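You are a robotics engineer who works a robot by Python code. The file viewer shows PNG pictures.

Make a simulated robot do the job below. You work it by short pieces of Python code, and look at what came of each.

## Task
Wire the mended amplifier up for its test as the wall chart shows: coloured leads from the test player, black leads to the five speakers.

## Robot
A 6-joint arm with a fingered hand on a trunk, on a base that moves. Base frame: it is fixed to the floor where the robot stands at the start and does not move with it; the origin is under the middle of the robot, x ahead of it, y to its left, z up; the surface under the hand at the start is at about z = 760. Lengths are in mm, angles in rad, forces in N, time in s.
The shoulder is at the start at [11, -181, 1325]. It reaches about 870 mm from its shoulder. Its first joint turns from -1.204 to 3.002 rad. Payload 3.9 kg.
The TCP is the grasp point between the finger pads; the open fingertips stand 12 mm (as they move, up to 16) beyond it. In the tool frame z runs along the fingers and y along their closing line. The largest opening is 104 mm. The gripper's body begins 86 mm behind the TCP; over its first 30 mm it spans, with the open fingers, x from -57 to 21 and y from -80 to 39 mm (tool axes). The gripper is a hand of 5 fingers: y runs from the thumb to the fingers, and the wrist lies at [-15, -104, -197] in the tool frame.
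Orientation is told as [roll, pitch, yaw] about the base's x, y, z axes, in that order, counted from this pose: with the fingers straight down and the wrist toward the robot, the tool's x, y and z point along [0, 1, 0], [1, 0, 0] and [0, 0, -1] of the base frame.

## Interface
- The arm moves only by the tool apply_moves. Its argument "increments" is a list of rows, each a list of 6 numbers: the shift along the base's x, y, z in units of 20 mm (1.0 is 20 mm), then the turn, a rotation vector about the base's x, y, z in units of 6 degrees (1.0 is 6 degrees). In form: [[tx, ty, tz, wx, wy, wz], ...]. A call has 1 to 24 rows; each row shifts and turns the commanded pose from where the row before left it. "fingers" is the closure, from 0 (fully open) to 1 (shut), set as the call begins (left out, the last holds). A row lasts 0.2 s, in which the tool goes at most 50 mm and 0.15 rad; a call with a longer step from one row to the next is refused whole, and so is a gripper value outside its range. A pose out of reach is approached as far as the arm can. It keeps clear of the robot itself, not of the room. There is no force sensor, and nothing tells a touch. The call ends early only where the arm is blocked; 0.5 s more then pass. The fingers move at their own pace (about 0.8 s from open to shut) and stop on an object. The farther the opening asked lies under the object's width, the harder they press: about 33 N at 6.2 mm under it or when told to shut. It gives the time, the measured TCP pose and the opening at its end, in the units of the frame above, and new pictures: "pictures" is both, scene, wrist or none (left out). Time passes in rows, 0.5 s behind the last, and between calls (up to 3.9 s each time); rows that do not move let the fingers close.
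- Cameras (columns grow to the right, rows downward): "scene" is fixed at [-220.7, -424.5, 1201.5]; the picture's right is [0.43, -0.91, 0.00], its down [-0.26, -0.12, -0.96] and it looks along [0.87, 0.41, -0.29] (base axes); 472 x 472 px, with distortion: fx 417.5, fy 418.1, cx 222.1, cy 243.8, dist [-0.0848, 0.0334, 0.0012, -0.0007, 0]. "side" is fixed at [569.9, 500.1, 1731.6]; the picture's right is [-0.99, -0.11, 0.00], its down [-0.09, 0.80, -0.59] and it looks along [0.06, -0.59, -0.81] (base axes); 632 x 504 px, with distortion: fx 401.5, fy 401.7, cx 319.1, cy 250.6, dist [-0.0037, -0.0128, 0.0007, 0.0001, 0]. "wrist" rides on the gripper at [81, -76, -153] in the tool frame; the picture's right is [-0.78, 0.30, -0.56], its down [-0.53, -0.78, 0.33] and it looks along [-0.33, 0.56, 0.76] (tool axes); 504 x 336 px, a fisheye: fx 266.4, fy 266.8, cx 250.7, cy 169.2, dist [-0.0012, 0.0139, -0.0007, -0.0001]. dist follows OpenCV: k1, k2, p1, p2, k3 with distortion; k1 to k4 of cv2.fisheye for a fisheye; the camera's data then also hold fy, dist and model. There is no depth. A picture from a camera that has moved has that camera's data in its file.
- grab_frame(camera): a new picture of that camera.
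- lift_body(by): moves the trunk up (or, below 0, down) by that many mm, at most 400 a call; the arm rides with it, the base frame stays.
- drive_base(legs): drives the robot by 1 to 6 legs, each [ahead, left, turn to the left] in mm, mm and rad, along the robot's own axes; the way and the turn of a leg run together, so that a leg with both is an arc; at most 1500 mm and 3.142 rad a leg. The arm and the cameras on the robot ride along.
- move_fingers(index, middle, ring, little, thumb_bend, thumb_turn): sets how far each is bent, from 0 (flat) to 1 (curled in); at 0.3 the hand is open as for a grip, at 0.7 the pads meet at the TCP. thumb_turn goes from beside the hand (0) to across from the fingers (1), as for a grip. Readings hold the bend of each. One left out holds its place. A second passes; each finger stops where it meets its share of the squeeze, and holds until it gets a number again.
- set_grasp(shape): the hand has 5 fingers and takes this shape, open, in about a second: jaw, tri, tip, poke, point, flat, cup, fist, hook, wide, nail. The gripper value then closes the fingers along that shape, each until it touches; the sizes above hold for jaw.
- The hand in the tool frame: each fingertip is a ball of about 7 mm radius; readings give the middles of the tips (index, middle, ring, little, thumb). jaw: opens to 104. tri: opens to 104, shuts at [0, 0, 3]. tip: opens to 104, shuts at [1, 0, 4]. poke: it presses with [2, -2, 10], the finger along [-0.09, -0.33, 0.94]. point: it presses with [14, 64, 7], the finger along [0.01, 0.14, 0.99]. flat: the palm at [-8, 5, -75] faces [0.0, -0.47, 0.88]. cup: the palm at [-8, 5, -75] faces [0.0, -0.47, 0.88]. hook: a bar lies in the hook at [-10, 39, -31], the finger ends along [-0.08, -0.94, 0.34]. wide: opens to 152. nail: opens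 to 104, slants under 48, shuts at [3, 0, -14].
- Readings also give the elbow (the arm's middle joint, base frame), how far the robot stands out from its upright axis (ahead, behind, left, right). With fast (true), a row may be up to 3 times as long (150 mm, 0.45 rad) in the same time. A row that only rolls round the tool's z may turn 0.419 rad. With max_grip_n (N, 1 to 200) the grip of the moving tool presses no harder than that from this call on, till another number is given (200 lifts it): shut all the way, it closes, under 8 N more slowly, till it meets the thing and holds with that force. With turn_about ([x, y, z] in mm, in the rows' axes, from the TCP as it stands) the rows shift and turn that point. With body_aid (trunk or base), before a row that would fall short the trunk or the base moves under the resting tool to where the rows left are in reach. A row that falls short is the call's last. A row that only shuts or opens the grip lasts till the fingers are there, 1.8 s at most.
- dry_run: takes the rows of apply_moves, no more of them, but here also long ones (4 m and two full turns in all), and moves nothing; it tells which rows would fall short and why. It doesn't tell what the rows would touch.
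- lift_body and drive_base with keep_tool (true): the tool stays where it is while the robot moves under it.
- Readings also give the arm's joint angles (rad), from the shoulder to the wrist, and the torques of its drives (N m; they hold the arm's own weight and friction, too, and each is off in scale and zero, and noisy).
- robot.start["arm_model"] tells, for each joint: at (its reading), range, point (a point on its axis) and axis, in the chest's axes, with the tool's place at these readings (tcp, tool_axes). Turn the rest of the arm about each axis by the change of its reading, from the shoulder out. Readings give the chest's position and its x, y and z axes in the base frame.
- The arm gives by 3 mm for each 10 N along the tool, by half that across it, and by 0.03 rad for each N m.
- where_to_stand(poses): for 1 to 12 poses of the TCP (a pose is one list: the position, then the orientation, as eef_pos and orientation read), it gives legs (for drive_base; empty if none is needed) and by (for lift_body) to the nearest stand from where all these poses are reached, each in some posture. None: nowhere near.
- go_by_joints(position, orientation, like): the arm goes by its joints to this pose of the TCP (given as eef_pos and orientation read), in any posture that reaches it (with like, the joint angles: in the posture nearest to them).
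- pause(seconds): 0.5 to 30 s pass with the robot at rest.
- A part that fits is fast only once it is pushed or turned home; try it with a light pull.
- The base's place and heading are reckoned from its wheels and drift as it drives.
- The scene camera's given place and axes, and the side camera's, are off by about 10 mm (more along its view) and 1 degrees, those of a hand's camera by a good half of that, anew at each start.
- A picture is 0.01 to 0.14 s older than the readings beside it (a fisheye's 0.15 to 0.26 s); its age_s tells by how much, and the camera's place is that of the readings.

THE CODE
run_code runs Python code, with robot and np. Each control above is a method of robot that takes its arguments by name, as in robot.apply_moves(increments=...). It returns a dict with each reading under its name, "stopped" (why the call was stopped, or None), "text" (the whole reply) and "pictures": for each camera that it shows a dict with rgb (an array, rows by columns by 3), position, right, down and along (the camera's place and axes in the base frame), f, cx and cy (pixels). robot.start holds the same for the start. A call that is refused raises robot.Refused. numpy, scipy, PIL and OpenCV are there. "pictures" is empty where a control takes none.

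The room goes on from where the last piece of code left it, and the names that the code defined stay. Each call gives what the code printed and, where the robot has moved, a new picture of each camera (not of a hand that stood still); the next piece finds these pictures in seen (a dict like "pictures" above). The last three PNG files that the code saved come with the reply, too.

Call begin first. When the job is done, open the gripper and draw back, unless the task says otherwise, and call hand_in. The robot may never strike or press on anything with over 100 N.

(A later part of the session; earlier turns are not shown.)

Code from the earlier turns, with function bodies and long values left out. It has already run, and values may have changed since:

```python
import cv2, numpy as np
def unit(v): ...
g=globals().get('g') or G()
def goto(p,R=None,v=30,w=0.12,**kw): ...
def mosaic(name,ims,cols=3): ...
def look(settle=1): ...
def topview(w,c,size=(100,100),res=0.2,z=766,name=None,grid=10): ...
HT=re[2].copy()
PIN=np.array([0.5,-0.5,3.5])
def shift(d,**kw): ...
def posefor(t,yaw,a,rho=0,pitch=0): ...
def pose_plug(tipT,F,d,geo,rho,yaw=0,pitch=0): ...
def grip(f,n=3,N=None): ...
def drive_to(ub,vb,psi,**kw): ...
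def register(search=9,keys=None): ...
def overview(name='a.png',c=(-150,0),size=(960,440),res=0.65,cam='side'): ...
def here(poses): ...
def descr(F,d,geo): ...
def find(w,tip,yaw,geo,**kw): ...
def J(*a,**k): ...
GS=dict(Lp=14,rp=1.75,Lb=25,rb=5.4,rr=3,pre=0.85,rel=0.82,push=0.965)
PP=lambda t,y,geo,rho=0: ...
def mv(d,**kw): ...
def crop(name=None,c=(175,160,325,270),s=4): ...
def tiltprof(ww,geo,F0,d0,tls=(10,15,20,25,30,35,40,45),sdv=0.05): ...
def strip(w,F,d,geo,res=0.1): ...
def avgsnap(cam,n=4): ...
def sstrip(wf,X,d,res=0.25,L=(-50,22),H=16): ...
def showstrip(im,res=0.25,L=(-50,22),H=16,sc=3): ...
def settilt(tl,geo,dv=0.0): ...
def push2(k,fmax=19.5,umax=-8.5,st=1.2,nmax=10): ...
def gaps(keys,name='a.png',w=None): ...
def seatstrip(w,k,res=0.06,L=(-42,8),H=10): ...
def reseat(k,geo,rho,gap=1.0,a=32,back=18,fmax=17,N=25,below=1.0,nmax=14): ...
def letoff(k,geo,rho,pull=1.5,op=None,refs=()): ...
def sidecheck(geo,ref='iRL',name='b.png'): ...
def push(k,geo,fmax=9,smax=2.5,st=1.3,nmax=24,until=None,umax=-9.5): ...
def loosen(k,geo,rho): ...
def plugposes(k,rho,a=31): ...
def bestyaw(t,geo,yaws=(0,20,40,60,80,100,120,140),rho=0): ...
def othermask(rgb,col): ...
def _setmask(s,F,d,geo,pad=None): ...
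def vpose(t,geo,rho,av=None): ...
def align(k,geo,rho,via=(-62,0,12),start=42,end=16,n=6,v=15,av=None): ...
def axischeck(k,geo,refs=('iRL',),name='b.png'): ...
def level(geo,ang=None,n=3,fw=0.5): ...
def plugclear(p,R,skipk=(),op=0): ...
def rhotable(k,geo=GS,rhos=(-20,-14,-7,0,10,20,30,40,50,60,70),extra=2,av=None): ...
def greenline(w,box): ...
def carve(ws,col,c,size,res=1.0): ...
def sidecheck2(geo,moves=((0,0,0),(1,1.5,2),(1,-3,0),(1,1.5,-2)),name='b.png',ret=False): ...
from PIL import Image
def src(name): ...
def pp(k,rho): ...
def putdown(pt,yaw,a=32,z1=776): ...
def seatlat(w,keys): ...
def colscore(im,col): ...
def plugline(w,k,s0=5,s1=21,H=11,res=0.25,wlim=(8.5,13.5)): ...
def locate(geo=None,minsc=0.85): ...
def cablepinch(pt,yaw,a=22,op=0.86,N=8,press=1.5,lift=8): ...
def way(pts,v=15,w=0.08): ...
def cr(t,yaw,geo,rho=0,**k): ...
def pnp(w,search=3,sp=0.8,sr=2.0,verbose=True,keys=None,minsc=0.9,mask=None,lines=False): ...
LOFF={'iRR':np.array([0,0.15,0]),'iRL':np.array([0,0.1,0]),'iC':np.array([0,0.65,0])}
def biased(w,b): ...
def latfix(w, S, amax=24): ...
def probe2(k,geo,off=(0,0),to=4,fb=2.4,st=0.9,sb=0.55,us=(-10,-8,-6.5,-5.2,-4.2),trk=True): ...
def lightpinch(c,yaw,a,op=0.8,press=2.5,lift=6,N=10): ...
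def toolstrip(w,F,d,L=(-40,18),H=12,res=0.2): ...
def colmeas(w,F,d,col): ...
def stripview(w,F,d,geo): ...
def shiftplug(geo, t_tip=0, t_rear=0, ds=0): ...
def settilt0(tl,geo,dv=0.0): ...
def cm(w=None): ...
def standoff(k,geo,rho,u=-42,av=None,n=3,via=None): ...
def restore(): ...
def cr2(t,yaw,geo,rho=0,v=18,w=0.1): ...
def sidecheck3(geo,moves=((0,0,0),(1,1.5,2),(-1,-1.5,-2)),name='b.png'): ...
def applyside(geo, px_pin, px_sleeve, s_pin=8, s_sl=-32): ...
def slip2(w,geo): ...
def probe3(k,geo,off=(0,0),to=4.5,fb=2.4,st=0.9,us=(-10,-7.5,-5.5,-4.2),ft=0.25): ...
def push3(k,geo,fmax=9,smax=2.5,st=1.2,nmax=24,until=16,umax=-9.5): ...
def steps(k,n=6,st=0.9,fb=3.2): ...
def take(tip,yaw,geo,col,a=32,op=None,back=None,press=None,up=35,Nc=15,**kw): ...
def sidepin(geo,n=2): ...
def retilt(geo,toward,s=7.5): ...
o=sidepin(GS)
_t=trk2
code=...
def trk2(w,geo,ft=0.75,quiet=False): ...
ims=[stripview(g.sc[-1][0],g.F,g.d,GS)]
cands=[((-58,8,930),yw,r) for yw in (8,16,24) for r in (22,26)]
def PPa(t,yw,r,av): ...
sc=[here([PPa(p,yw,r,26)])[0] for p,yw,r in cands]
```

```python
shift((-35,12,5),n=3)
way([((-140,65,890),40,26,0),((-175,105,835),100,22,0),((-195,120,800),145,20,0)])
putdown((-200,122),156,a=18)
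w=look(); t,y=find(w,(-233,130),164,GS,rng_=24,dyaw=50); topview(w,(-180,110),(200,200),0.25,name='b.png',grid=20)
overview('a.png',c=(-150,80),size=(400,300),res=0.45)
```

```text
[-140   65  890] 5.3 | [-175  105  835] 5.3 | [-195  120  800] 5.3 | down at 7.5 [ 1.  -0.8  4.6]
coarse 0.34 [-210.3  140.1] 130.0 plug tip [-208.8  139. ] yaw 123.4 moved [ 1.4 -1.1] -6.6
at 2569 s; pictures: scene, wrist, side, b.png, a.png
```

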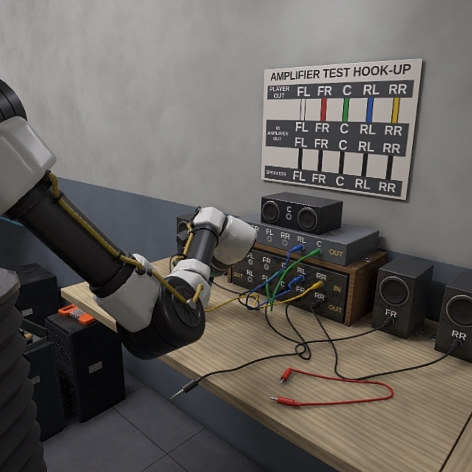

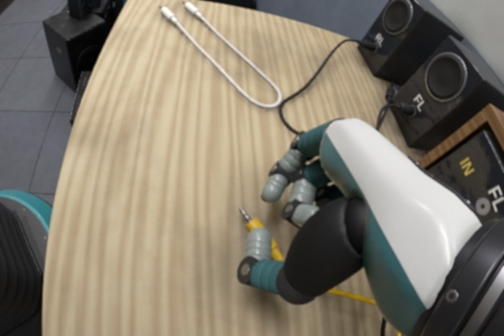

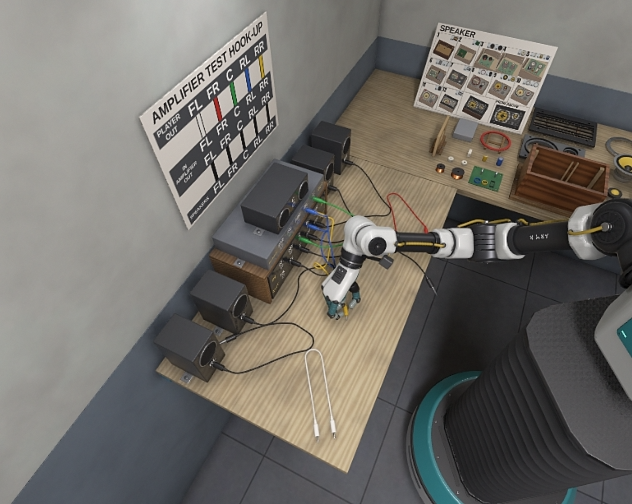

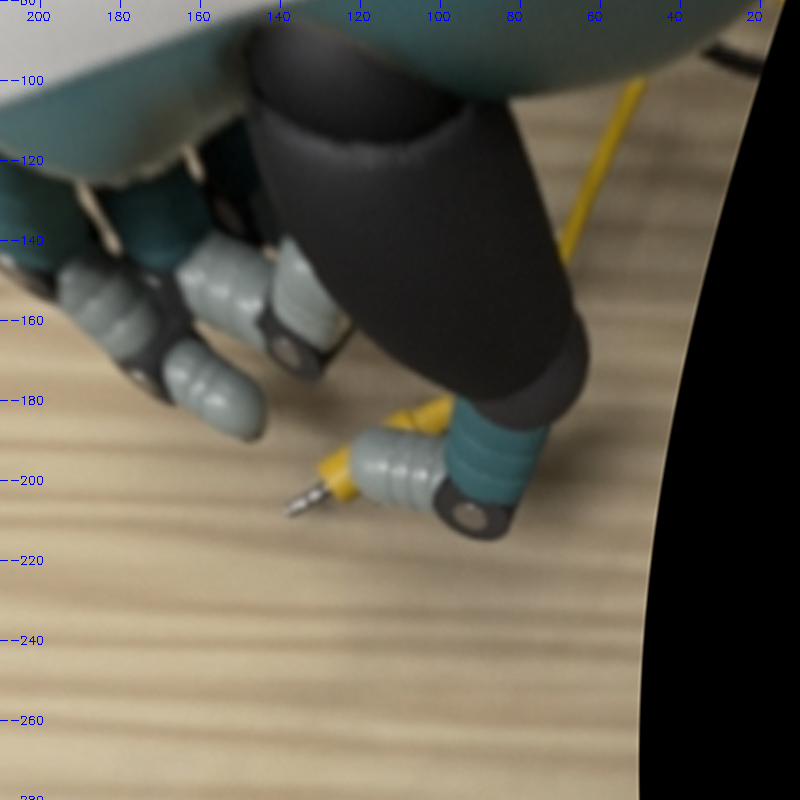

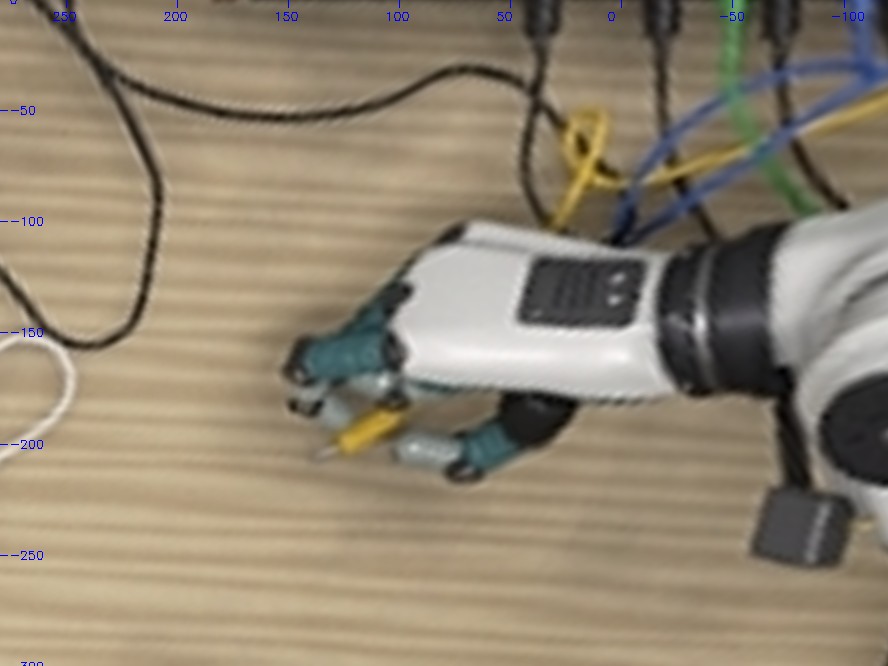

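```python
s_=src('grasp').split('\n',1)[1]
s_=s_.replace("side=0,refine=True):","side=0,refine=True,a2=None):").replace("    if N2>N: grip(f,5,N2)\n","""    if a2:
        print('opening before leaning',g.r['opening']); shift((0,0,press-1.0)); t1=tau(); pt=pin_T()
        for aa in np.linspace(a,a2,4)[1:]:
            goto(*posefor((pt[0],pt[1],pt[2]-0.3),yw2,aa),v=6,w=0.035); Fz=wrench(tau()-t1); a=aa; print('  a %.0f'%aa,Fz.round(1),g.r['opening'])
            if Fz[2]>9: break
    if N2>N: grip(f,5,N2)
""")
open('lib46.py','w').write(s_); exec(s_)
ok=take(t,y,GS,'yellow',a=22,a2=33,back=20.5,up=25,Nc=15); print(ok)
```

```text
coarse 0.47 plug tip [-208.   137.3] yaw 122.8 moved [ 0.8 -0.7] -0.6
plug tip [-207.9  138.3] yaw 122.2 moved [0.1 1. ] -0.6
tilt 22 tips above table 6.9 rings 4 [-0.8 -1.3  3.6]
opening before leaning 8.7
  a 26 [-1.8 -1.1  3.7] 8.0
  a 29 [ 0.4 -1.5  2.9] 7.9
  a 33 [-0.3 -0.1  2.5] 7.9
tips [4.3, 10.6, -14.1] [2.7, -9.4, -16.8]
table tip [29.8  0.7  4.8] F [18.   0.5 -2.3] tilt 31.1 side 1.0 rms 2.10 grip at 19.2, axis below 3.8
lift  tip [29.3  1.9  4.9] F [17.6  1.  -2.2] tilt 31.0 side 4.0 rms 2.19 tips [  3.4  10.  -13.8] [  2.3 -11.  -15.4]
opening 6.9 5.9 tip [29.7  0.9  5. ] F [17.9  0.5 -2.1] tilt 31.0 side 2.0 rms 2.26
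True
at 2591 s; pictures: scene, wrist, side, a.png
```

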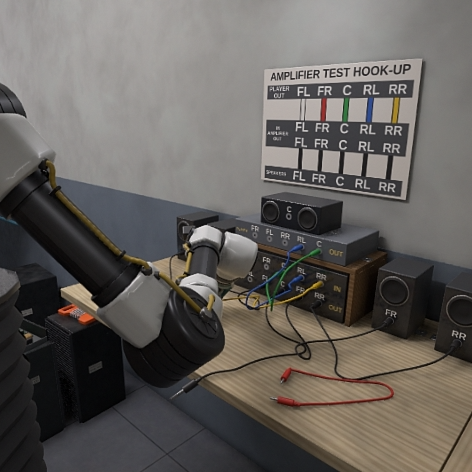

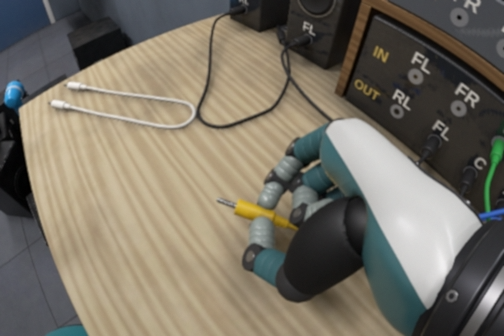

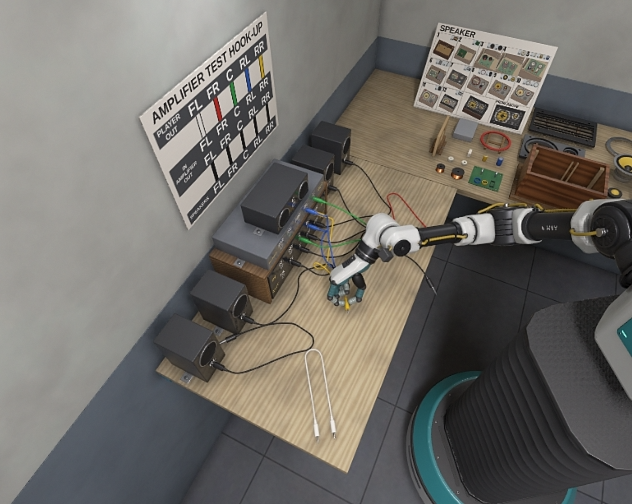

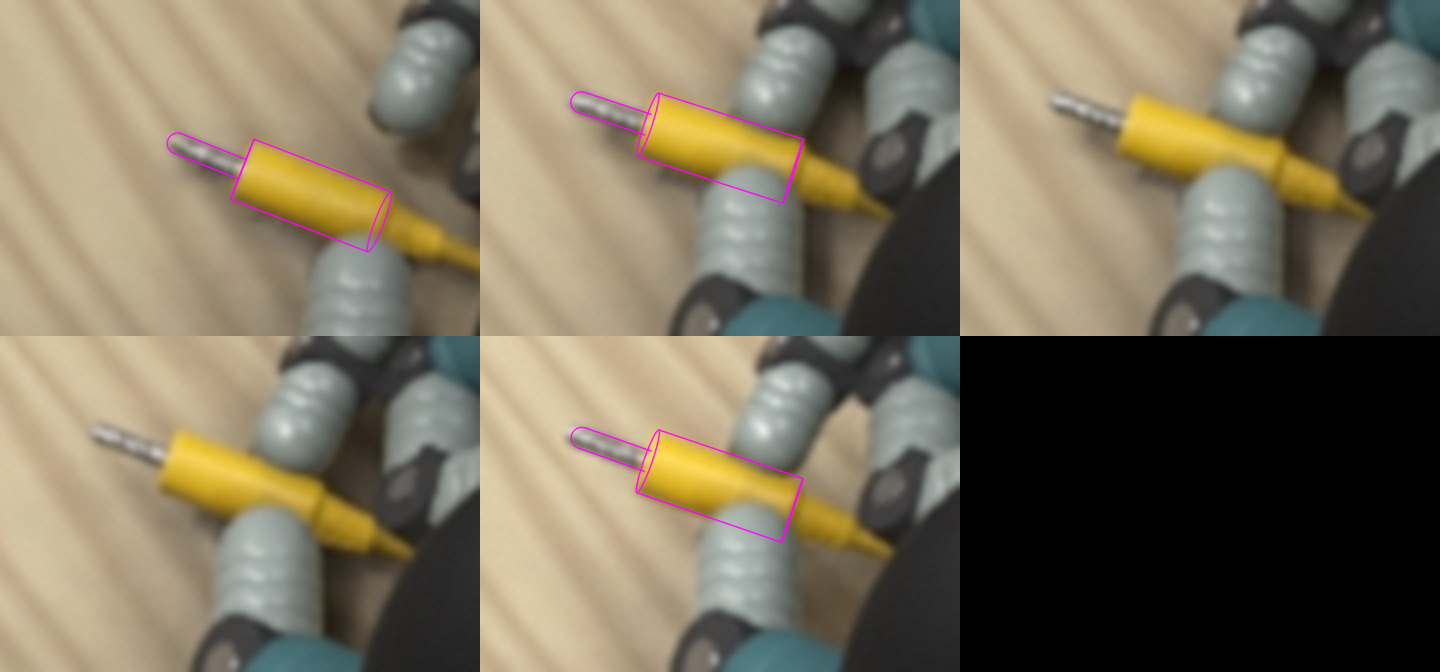

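```python
code='''
def cr2(t,yaw,geo,rho=0,v=14,w=0.08):
    J(*pose_plug(np.array(t,float),g.F,g.d,geo,rho,yaw),v=v,w=w); w_=look(0); trk2(w_,geo); g.cims.append(stripview(w_,g.F,g.d,geo))
def sidecheck3(geo,moves=((0,0,0),(1,1.5,2),(-1,-1.5,-2)),name='b.png'):
    L=(-45,geo['Lp']+8); ims=[]; g.sc=[]; B=[]
    for m in moves:
        if any(m): mv(m)
        w=locate(geo); trk2(g.w,geo,quiet=True); wf=avgsnap('side',2); g.sc.append((w,wf,g.F.copy(),g.d.copy()))
        X=w['p']+w['R']@g.F; d=w['R']@g.d; im,e2=sstrip(wf,X,d,L=L,H=12); ims.append(im)
    g.gain=-e2@unit(X-w['position']); print('t',g.r['time'],'side gain %.2f'%g.gain,'rings',[x[0]['nr'] for x in g.sc],descr(g.F,g.d,geo),'open',g.r['opening'],'bias',g.bias.round(1))
    m=np.mean(ims,0); s=m.sum(2,keepdims=True)+1; ch=m/s; ch=np.clip(128+(ch-np.median(ch.reshape(-1,3),0))*900,0,255)
    mosaic(name,[showstrip(m,L=L),showstrip(255*(ch/255)**(1/0.75),L=L)],1)
'''
open('lib47.py','w').write(code); exec(code)
tiltprof(g.w,GS,g.F,g.d,tls=(15,20,24,28,32,36)); trk2(g.w,GS,ft=0); g.cims=[stripview(g.w,g.F,g.d,GS)]
cands=[((-60,0,925),8,26),((-55,0,925),5,26),((-60,10,925),12,26),((-55,-5,928),5,28),((-60,5,925),16,24)]
sc=[here([PP(p,yw,GS,r)])[0] for p,yw,r in cands]; print(sc); best=cands[int(np.argmax([-9 if x is None else x for x in sc]))]
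for p,yw,r in [((-165,100,845),85,0),((-120,55,890),42,5),best]: cr2(p,yw,GS,r)
sidecheck3(GS); mosaic('a.png',g.cims,2); tiltprof(g.w,GS,g.F,g.d)
```

```text
15:2.554(-4.5) 20:2.289(-2.5) 24:2.215(-0.9) 28:2.222(0.8) 32:2.275(2.4) 36:2.393(4.4)
  trk shift -1.09 rot -3.1 tip [29.5 -2.2  4.9] F [17.8 -1.9 -2.2] tilt 31.0 side -1.4 rms 1.09 open 5.9
[0.09, 0.08, 0.11, 0.08, 0.15]
  trk shift 0.70 rot 4.0 tip [31.3 -0.8  1.3] F [18.8 -0.7 -4.3] tilt 24.0 side -0.2 rms 0.70 open 5.8
  trk shift -0.10 rot -0.4 tip [31.3 -1.   1.7] F [18.9 -0.9 -4. ] tilt 24.7 side -0.4 rms 0.10 open 5.7
  trk shift 0.26 rot -0.8 tip [31.5 -0.8  2.7] F [19.2 -0.7 -3.4] tilt 26.0 side -0.6 rms 0.26 open 5.7
t 2601.0 side gain 0.61 rings [5, 5, 5] tip [31.5 -0.7  3.3] F [19.3 -0.5 -2.9] tilt 27.1 side -0.8 rms 0.20 open 5.7 bias [ 0.4  0.1 -0.2]
10:6.375(-2.6) 15:6.309(-0.4) 20:6.223(1.5) 25:6.198(3.8) 30:6.202(6.0) 35:6.320(8.1) 40:6.474(10.6) 45:6.532(12.6)
at 2601 s; pictures: scene, wrist, side, b.png, a.png
```

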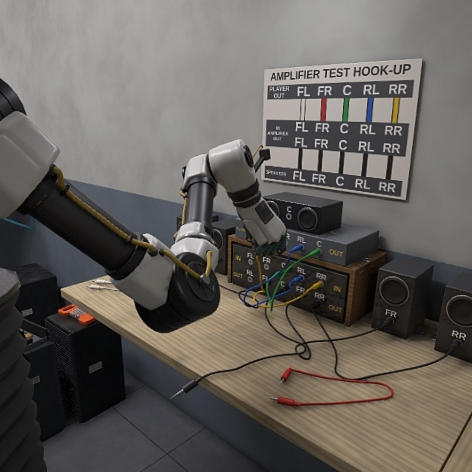

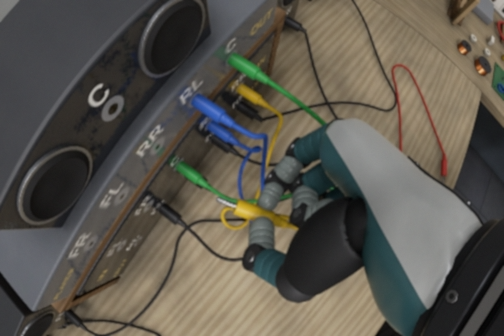

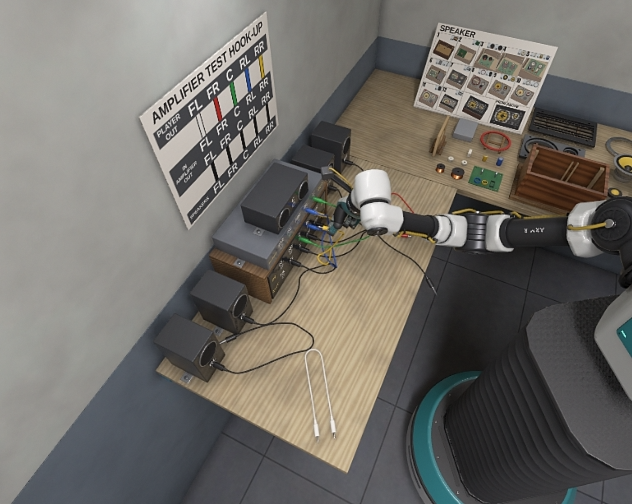

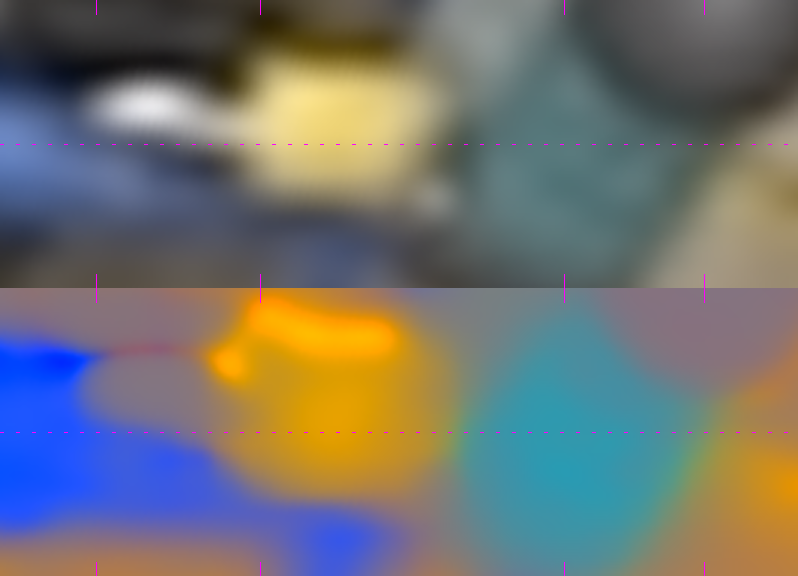

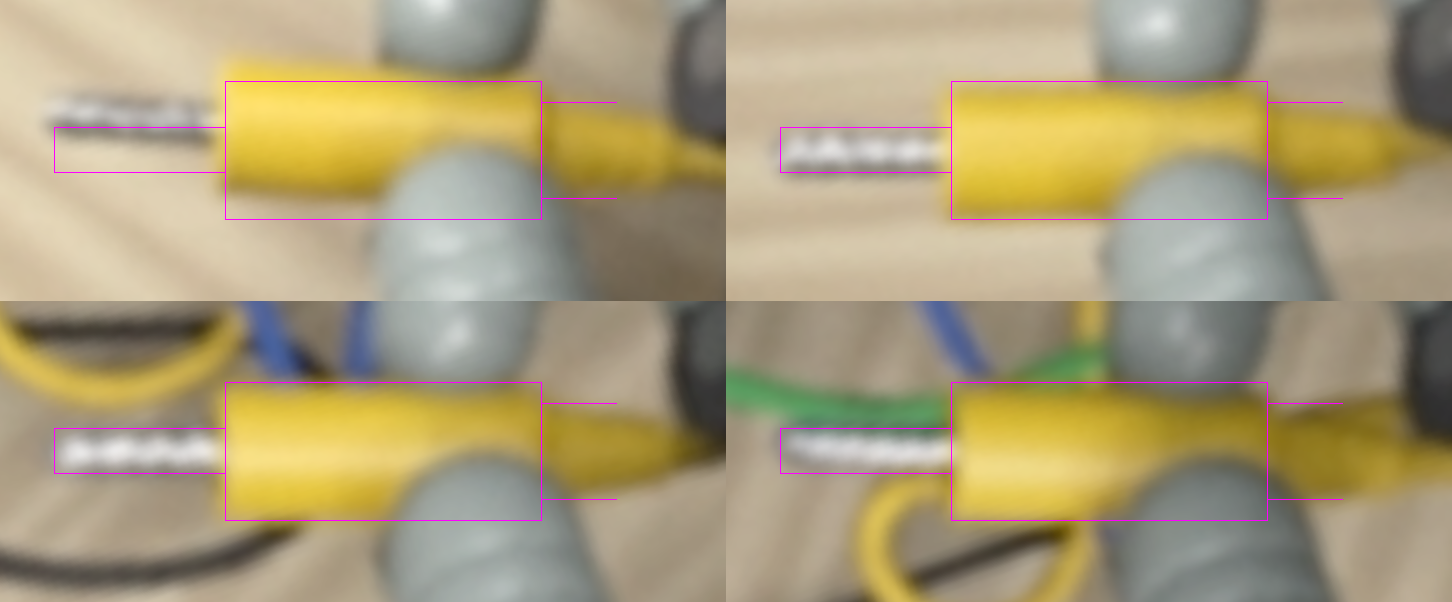

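```python
code='''
def meas3(w,F,d,col):
    m=colmeas(w,F,d,col); im=m['im']; ss=np.arange(18,-40.01,-0.2); ts=np.arange(12,-12.01,-0.2); sc=colscore(im,col); s0=float((F-PIN)@d)
    lo=[]
    for j in np.where(np.abs(ss+s0)<7)[0][::3]:
        p=sc[:,max(0,j-1):j+2].mean(1); i=np.abs(ts-3).argmin()
        if p[i]<0.5: continue
        while i<len(ts)-1 and p[i]>=0.5: i+=1
        a,b=p[i-1],p[i]; lo.append(ts[i-1]-0.2*(a-0.5)/(a-b+1e-9))
    th=float(np.mean(sorted(lo)[-4:])) if len(lo)>4 else None
    I=im.astype(float); neu=I.min(2)-1.2*(I.max(2)-I.min(2)); mk=(ss>2.5)&(ss<10.5); k=np.abs(ts)<5; p=neu[k][:,mk].mean(1); p=np.clip(p-(0.6*p.max()+0.4*np.percentile(p,30)),0,None)
    pin=float((p*ts[k]).sum()/(p.sum()+1e-6)); ax=[a for a in m['ax'] if abs(a)<2.5]
    return dict(pin=pin,th=th,front=None if not m['front'] else m['front'][1],ax=float(np.mean(ax)) if ax else None,e=m['e'])
def setref(w):
    g.ref=(g.F.copy(),g.d.copy(),meas3(w,g.F,g.d,g.col)); print('ref',{k:(None if v is None else round(v,2)) for k,v in g.ref[2].items() if k!='e'})
def trk2(w,geo,ft=0.75,quiet=False):
    F,d,r=g.ref; m=meas3(w,F,d,g.col); s0=float((F-PIN)@d); df=lambda k:None if m[k] is None or r[k] is None else m[k]-r[k]
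    tp=df('th') or 0.0; ks=[(df('pin')-tp)/(s0+6.5)]; ws=[1.0]
    if df('front') is not None:
        k2=(df('front')-tp)/(s0-4.5)
        if abs(k2-ks[0])<0.035: ks.append(k2); ws.append(0.6)
    k=float(np.average(ks,weights=ws)); ds=df('ax') or 0.0
    C0=F-s0*d+np.array([0,tp/m['e'][1],0]); v=unit(C0-HT); d1=unit(d+k*m['e']); n=unit(np.cross(v,d1))
    tl=np.arctan2(d[2],d[0])-ft*k/np.sin(np.radians(25.5)); dd=np.array([np.cos(tl),0,np.sin(tl)]); dd[1]=-(n[0]*dd[0]+n[2]*dd[2])/n[1]; dd=unit(dd)
    g.F,g.d=C0+(s0+0.6*ds)*dd,dd; g.FA,g.dA=g.F.copy(),g.d.copy(); g.rms=0
    if not quiet: print('  trk pinch %.2f pin %.2f front %s rot %.1f'%(tp,df('pin'),None if df('front') is None else round(df('front'),2),np.degrees(k)),descr(g.F,g.d,geo),'open',g.r['opening'])
    return np.degrees(k)
'''
open('lib48.py','w').write(code); exec(code)
wr=g.sc[-1][0]; print(meas3(wr,g.F,g.d,'yellow')); 
applyside(GS,34,-32,8,-36); setref(wr); i0=stripview(wr,g.F,g.d,GS)
o=sidepin(GS); i1=stripview(g.w,g.F,g.d,GS); mosaic('a.png',[i0,i1],2); Image.fromarray(g.simg).save('b.png'); print(descr(g.F,g.d,GS))
for av in (17,19,21): rhotable('pRR',GS,rhos=(-16,-13,-10,-7),av=av)
```

```text
{'pin': 0.07174636926040259, 'th': -0.1863334560434592, 'front': None, 'ax': 0.5000000000000622, 'e': array([ 0.21,  0.9 , -0.37])}
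tip toward camera 5.8 dv 1.0 tip [33.1 -3.1 -1.7] F [20.1 -1.8 -5.5] tilt 16.6 side -5.7 rms 6.53
ref {'pin': 0.06, 'th': -0.18, 'front': None, 'ax': 0.7}
t 2601.3 pin offset -0.04 mm, along ray -0.07 rings 5
tip [33.2 -3.1 -1.7] F [20.1 -1.8 -5.6] tilt 16.4 side -5.6 rms 0.00
pRR -16:0.04/pla19/pRL9 -13:0.07/pla20/pRL7 -10:0.10/pla22/pRL6 -7:0.12/spk23/pRL4
pRR -16:0.07/pla20/pRL8 -13:0.10/pla21/pRL6 -10:0.12/pla22/pRL4 -7:0.14/pla23/pRL3
pRR -16:0.09/pla21/pRL7 -13:0.12/pla22/pRL5 -10:0.14/pla23/pRL3 -7:0.16/pla24/pRL2
at 2601 s; pictures: scene, wrist, side, a.png, b.png
```

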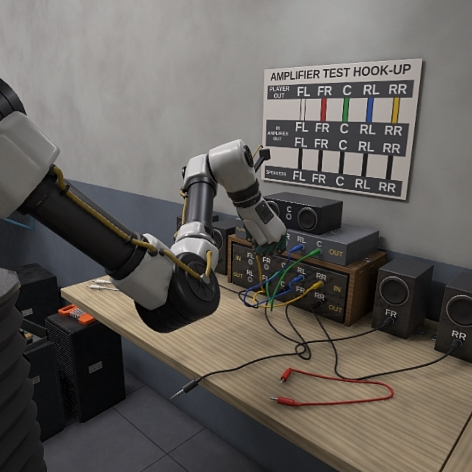

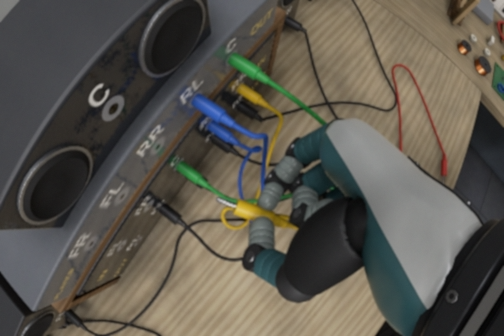

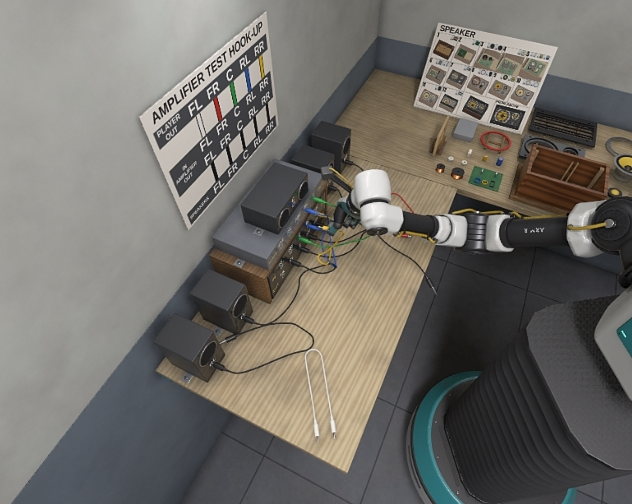

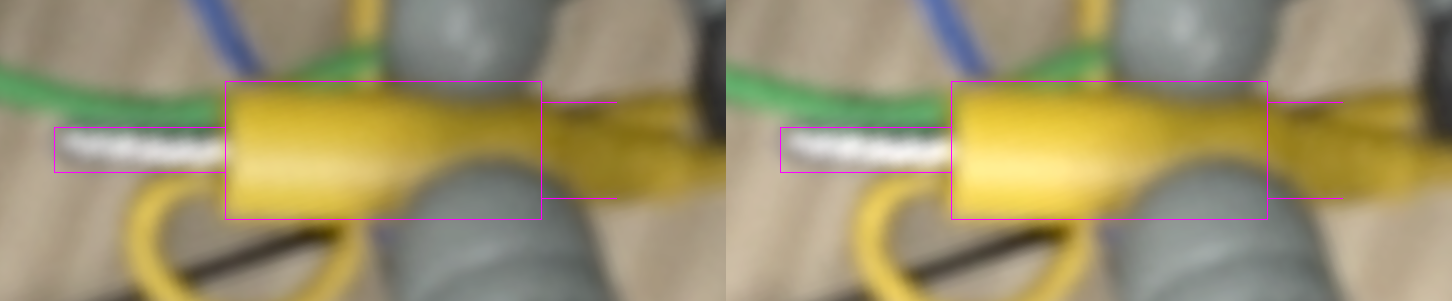

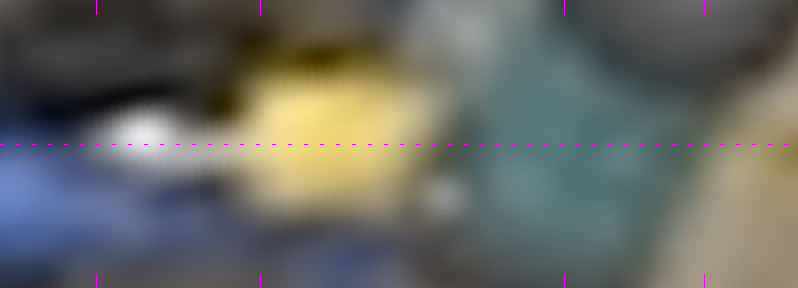

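```python
shiftplug(GS,0.35,-0.8,0.0); setref(g.w); b0=g.bias.copy()
standoff('pRR',GS,-10,u=-30,n=2,av=20,via=(-48,6,6)); print('bias before',b0.round(1))
g.bias=0.5*(g.bias+np.array([0.1,0.4,-0.4]))
mv((14,0,0),n=3)
res=probe3('pRR',GS,to=5.5,ft=0.75,fb=2.2)
```

```text
ref {'pin': -0.09, 'th': 0.4, 'front': None, 'ax': 0.8}
  trk pinch 0.46 pin 1.04 front None rot 1.3 tip [33.  -1.9 -2.9] F [19.7 -1.  -6.2] tilt 14.2 side -3.6 rms 0.00 open 5.7
  rings 2 bias [ 0.3 -1.1 -0.3] rel [-30.9  -0.    1. ] lat (array([ 0.  ,  0.48, -0.35]), ['iRR', 'iRL', 'iC', 'pC', 'pRL'])
  trk pinch 0.46 pin 1.06 front None rot 1.3 tip [33.  -1.9 -2.9] F [19.7 -1.  -6.3] tilt 14.1 side -3.6 rms 0.00 open 5.7
  rings 2 bias [0.  1.  0.4] rel [-29.4  -0.2   2.7] lat (array([-0.  ,  0.59, -0.42]), ['iRL', 'iC', 'pC', 'pRL'])
bias [0.27 0.21 0.12]
bias before [ 0.7 -0.1 -0. ]
[4 t1.2 [-14.7  -1.3   1.8]] [4 t0.7 [-9.7  0.6 -0.7]] [4 t0.7 [-7.6  0.2  0.1]] [4 t0.6 [-6.6  1.1  1.1]] [4 t0.7 [-5.4 -0.2 -0.2]] est [-4.5 -0.1 -0. ] tip [32.9 -1.8 -2.3] F [19.7 -0.9 -5.9] tilt 15.3 side -3.8 rms 0.00
-2.8:-0.1|0.0,0.0 -1.9:0.4|0.1,0.0 -1.0:-0.3|-0.1,-0.0 -0.1:0.6|0.1,-0.1 0.8:-0.0|-0.1,-0.1 1.7:0.2|0.1,0.2 2.6:1.4|-0.1,0.5 3.5:1.3|-0.1,0.2 4.4:2.1|0.3,0.0 5.3:3.5|0.5,0.3 in open 5.6 mean vz [ 0.4 -0.3]
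at 2617 s; pictures: scene, wrist, side, a.png, b.png
```

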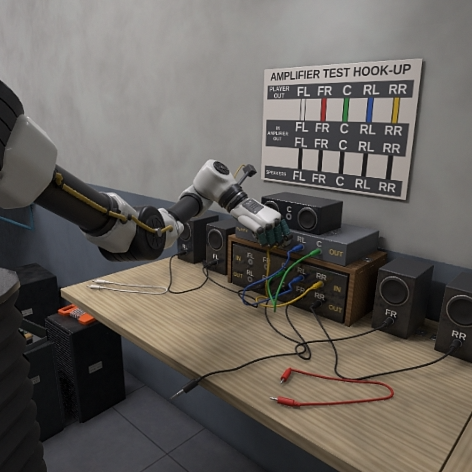

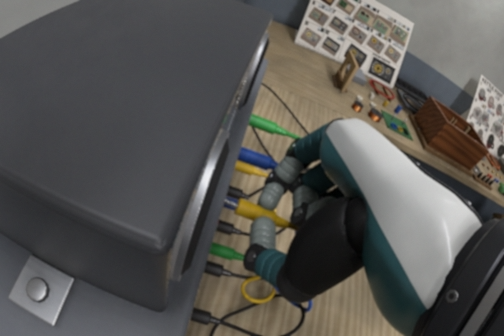

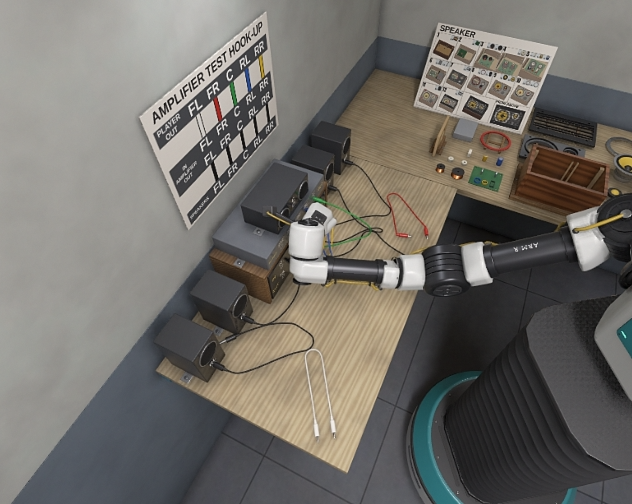

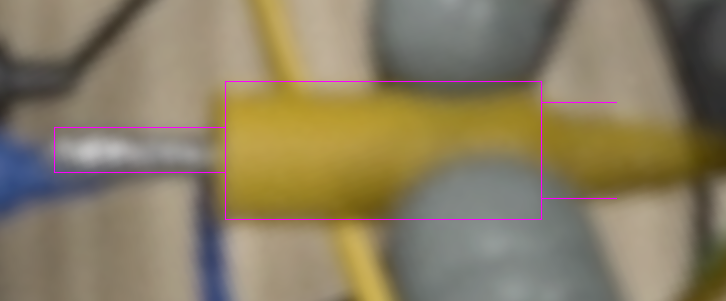

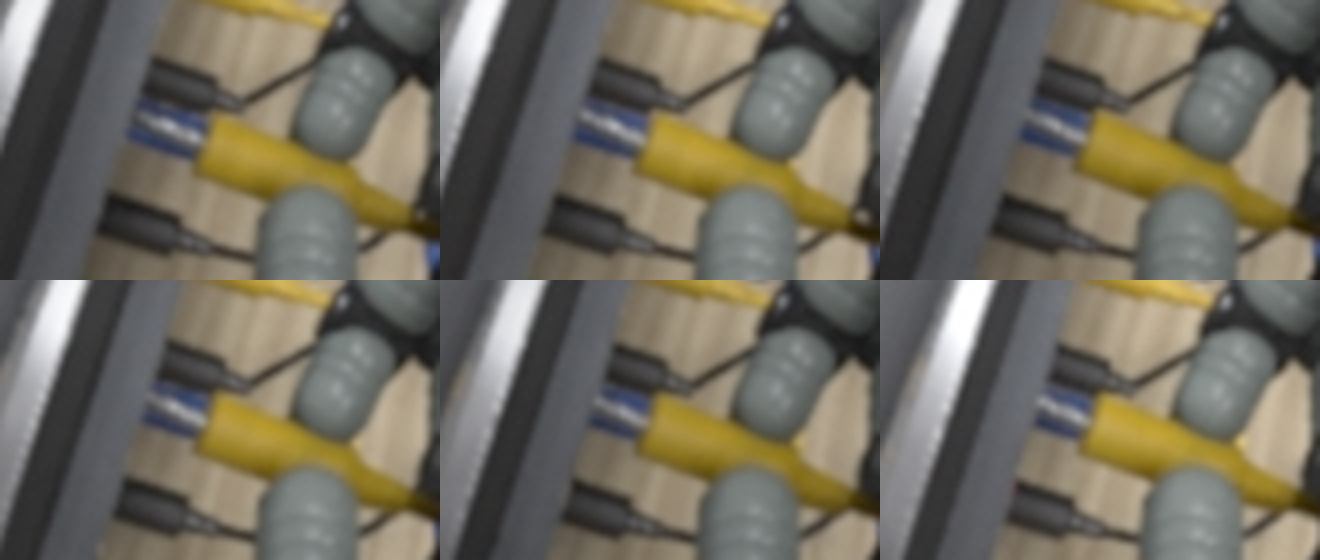

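```python
dep,Fz=push3('pRR',GS,fmax=7,smax=3.5,until=9.5)
if dep[0]>5:
    grip(1.0,3,21); dep,Fz=push3('pRR',GS,fmax=17.5,smax=8,until=18,umax=-10.5)
```

```text
4.0:4.6|0.9 3.9:4.8|1.1 5.6:4.9|1.3 6.9:7.3|1.3
F [-7.3  0.4  1. ] dep [ 6.9 -0.3  0.1] pinch [-24.3   0.5   1.1] clear (32.8, 'spkC', 20) open 5.0
7.0:9.3|1.5 8.8:9.0|1.7 9.0:11.1|1.9 10.0:11.9|1.7 10.1:13.0|1.7 7.9:10.5|5.7 6.2:9.5|9.7
F [-9.5  0.1  0.1] dep [6.2 0.5 0.1] pinch [-16.6   1.4   1.2] clear (33.2, 'spkC', 20) open 5.4
at 2623 s; pictures: scene, wrist, side, b.png
```

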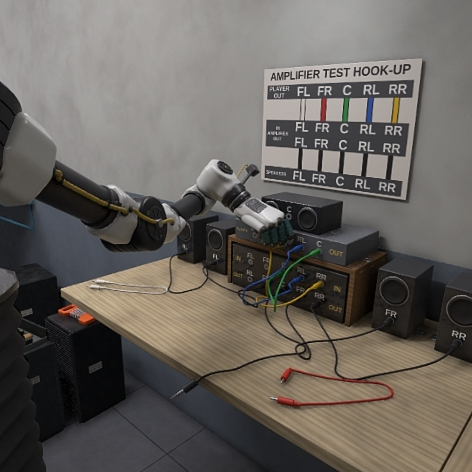

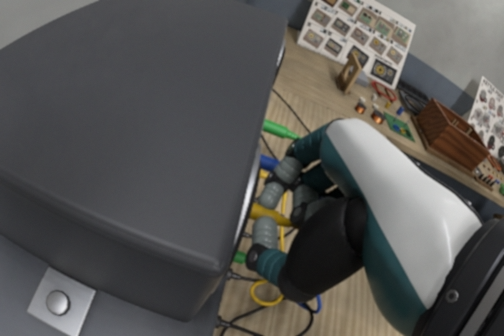

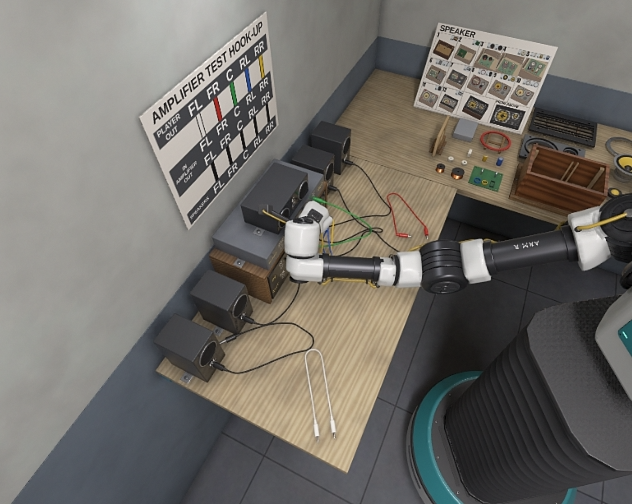

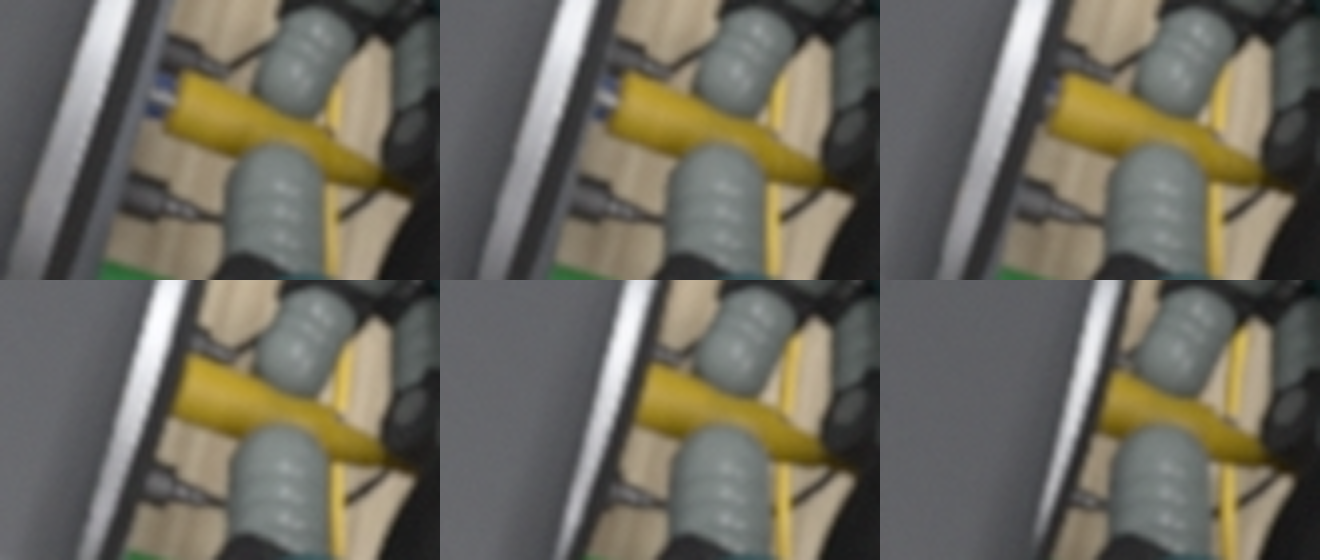

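```python
push2('pRR',fmax=16.5,umax=-9.5,nmax=9)
gp=letoff('pRR',GS,-10,pull=0.5,refs=('pRL',))
goto(*posefor((-75,5,935),0,32,0),v=12); g.bias=np.zeros(3); w=locate(None); gaps(['pRR','pRL','pC'],w=w,name='c.png')
mosaic('a.png',[seatstrip(w,x) for x in ('pRR','pRL')],1); print({k:(None if plugline(w,k) is None else np.round(plugline(w,k)[0],2)) for k in ('pC','pRL','pRR','iRR','iRL','iC')})
```

```text
-16.2:12.5 -16.0:13.9 -15.7:16.6 [-16.6   0.4  -0.3]
pull ['-3.5', '-1.9', '2.6'] final gap [ 0.2  0.2 -2.7] rings 1 cost 2.23
gaps {'pRR': 0.1, 'pRL': -0.5, 'pC': -0.0} rings 6
{'pC': np.float64(-0.19), 'pRL': np.float64(-0.13), 'pRR': np.float64(-0.57), 'iRR': None, 'iRL': np.float64(0.07), 'iC': np.float64(-0.14)}
at 2633 s; pictures: scene, wrist, side, b.png, c.png, a.png
```

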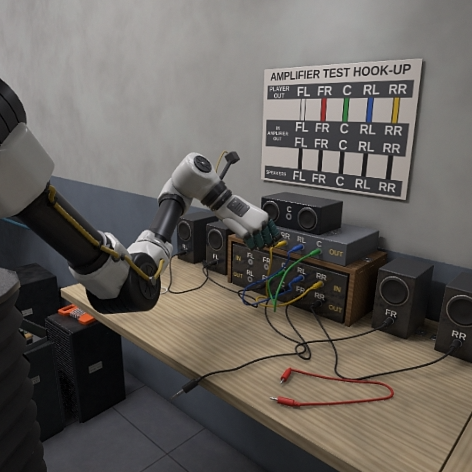

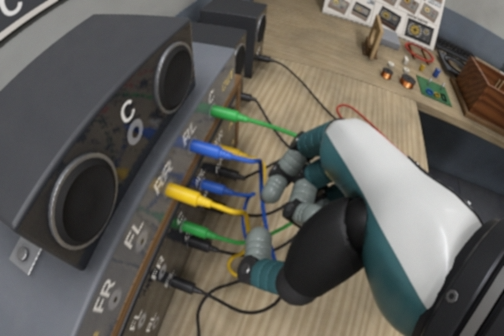

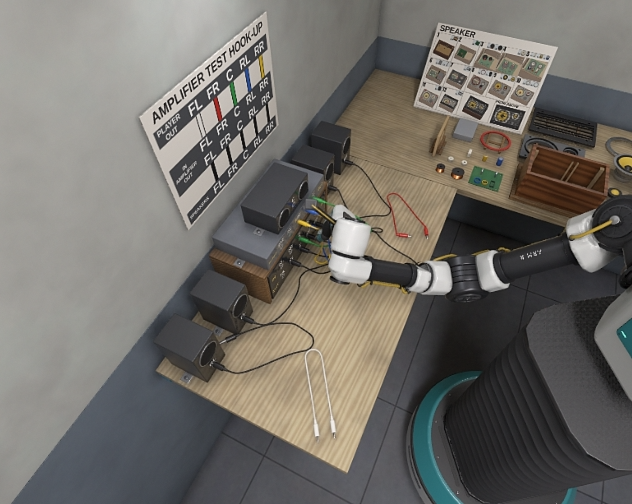

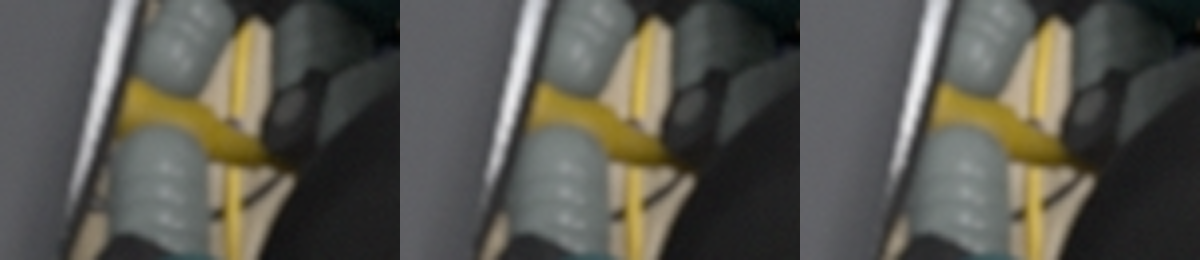

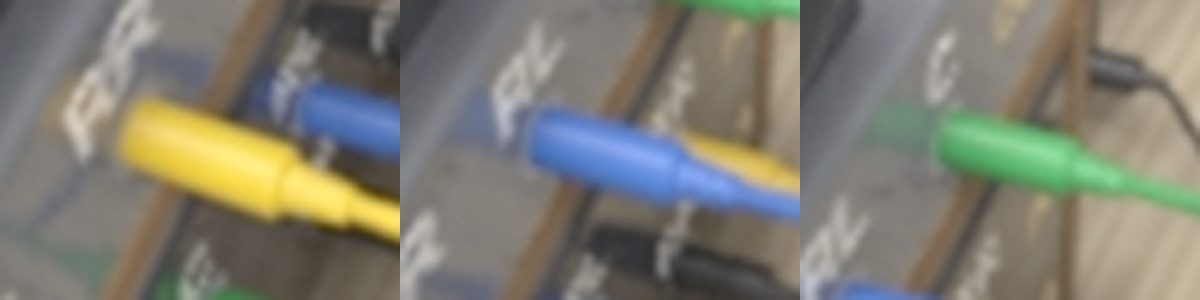

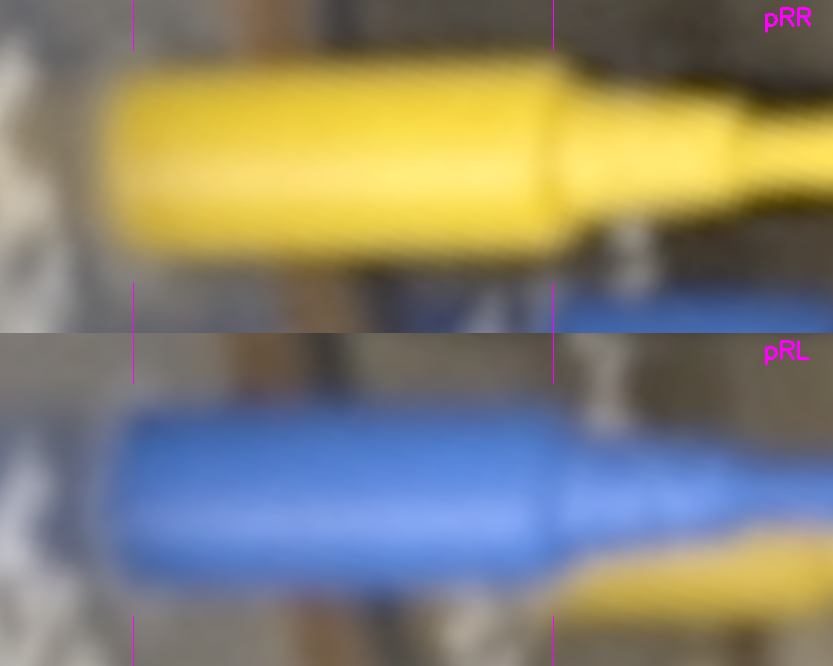

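```python
LOFF['pRR']=np.array([0,0.6,0]); LOFF['iC']=np.array([0,0.4,0])
shift((-45,15,10),n=3); J(*posefor((-190,90,900),45,30))
drive_to(-785,300,38)
J(*posefor((-150,190,850),52,28)); look(2); register(); g.bias=np.zeros(3)
w=pnp(look()); topview(w,(-70,250),(360,300),0.33,name='a.png',grid=20)
overview('b.png',c=(-140,230),size=(480,420),res=0.45)
```

```text
base [-780.2  296.8   38.1]
pnp ['iFL', 'iFR', 'oRL', 'pFR', 'pFL'] {} rms 0.04 max 0.06 d(uvz) [ 1.39  3.21 -0.04] rot [0.5 3.  0.6] sd [0.39 0.37 0.41]
pnp ['iFL', 'iFR', 'oRL', 'pFR', 'pFL'] {} rms 0.04 max 0.06 d(uvz) [ 0.05 -0.05 -0.15] rot [0.1 2.8 0.4] sd [0.34 0.33 0.36]
frame -19.516889192618645 [ 707.81 -168.84    0.13] base [-778.8  299.2   38. ]
pnp ['iFL', 'iFR', 'oRL', 'pFR', 'pFL'] {} rms 0.04 max 0.06 d(uvz) [-0.06  0.05 -0.23] rot [-0.4  2.2  0. ] sd [0.26 0.25 0.27]
at 2643 s; pictures: scene, wrist, side, a.png, b.png
```

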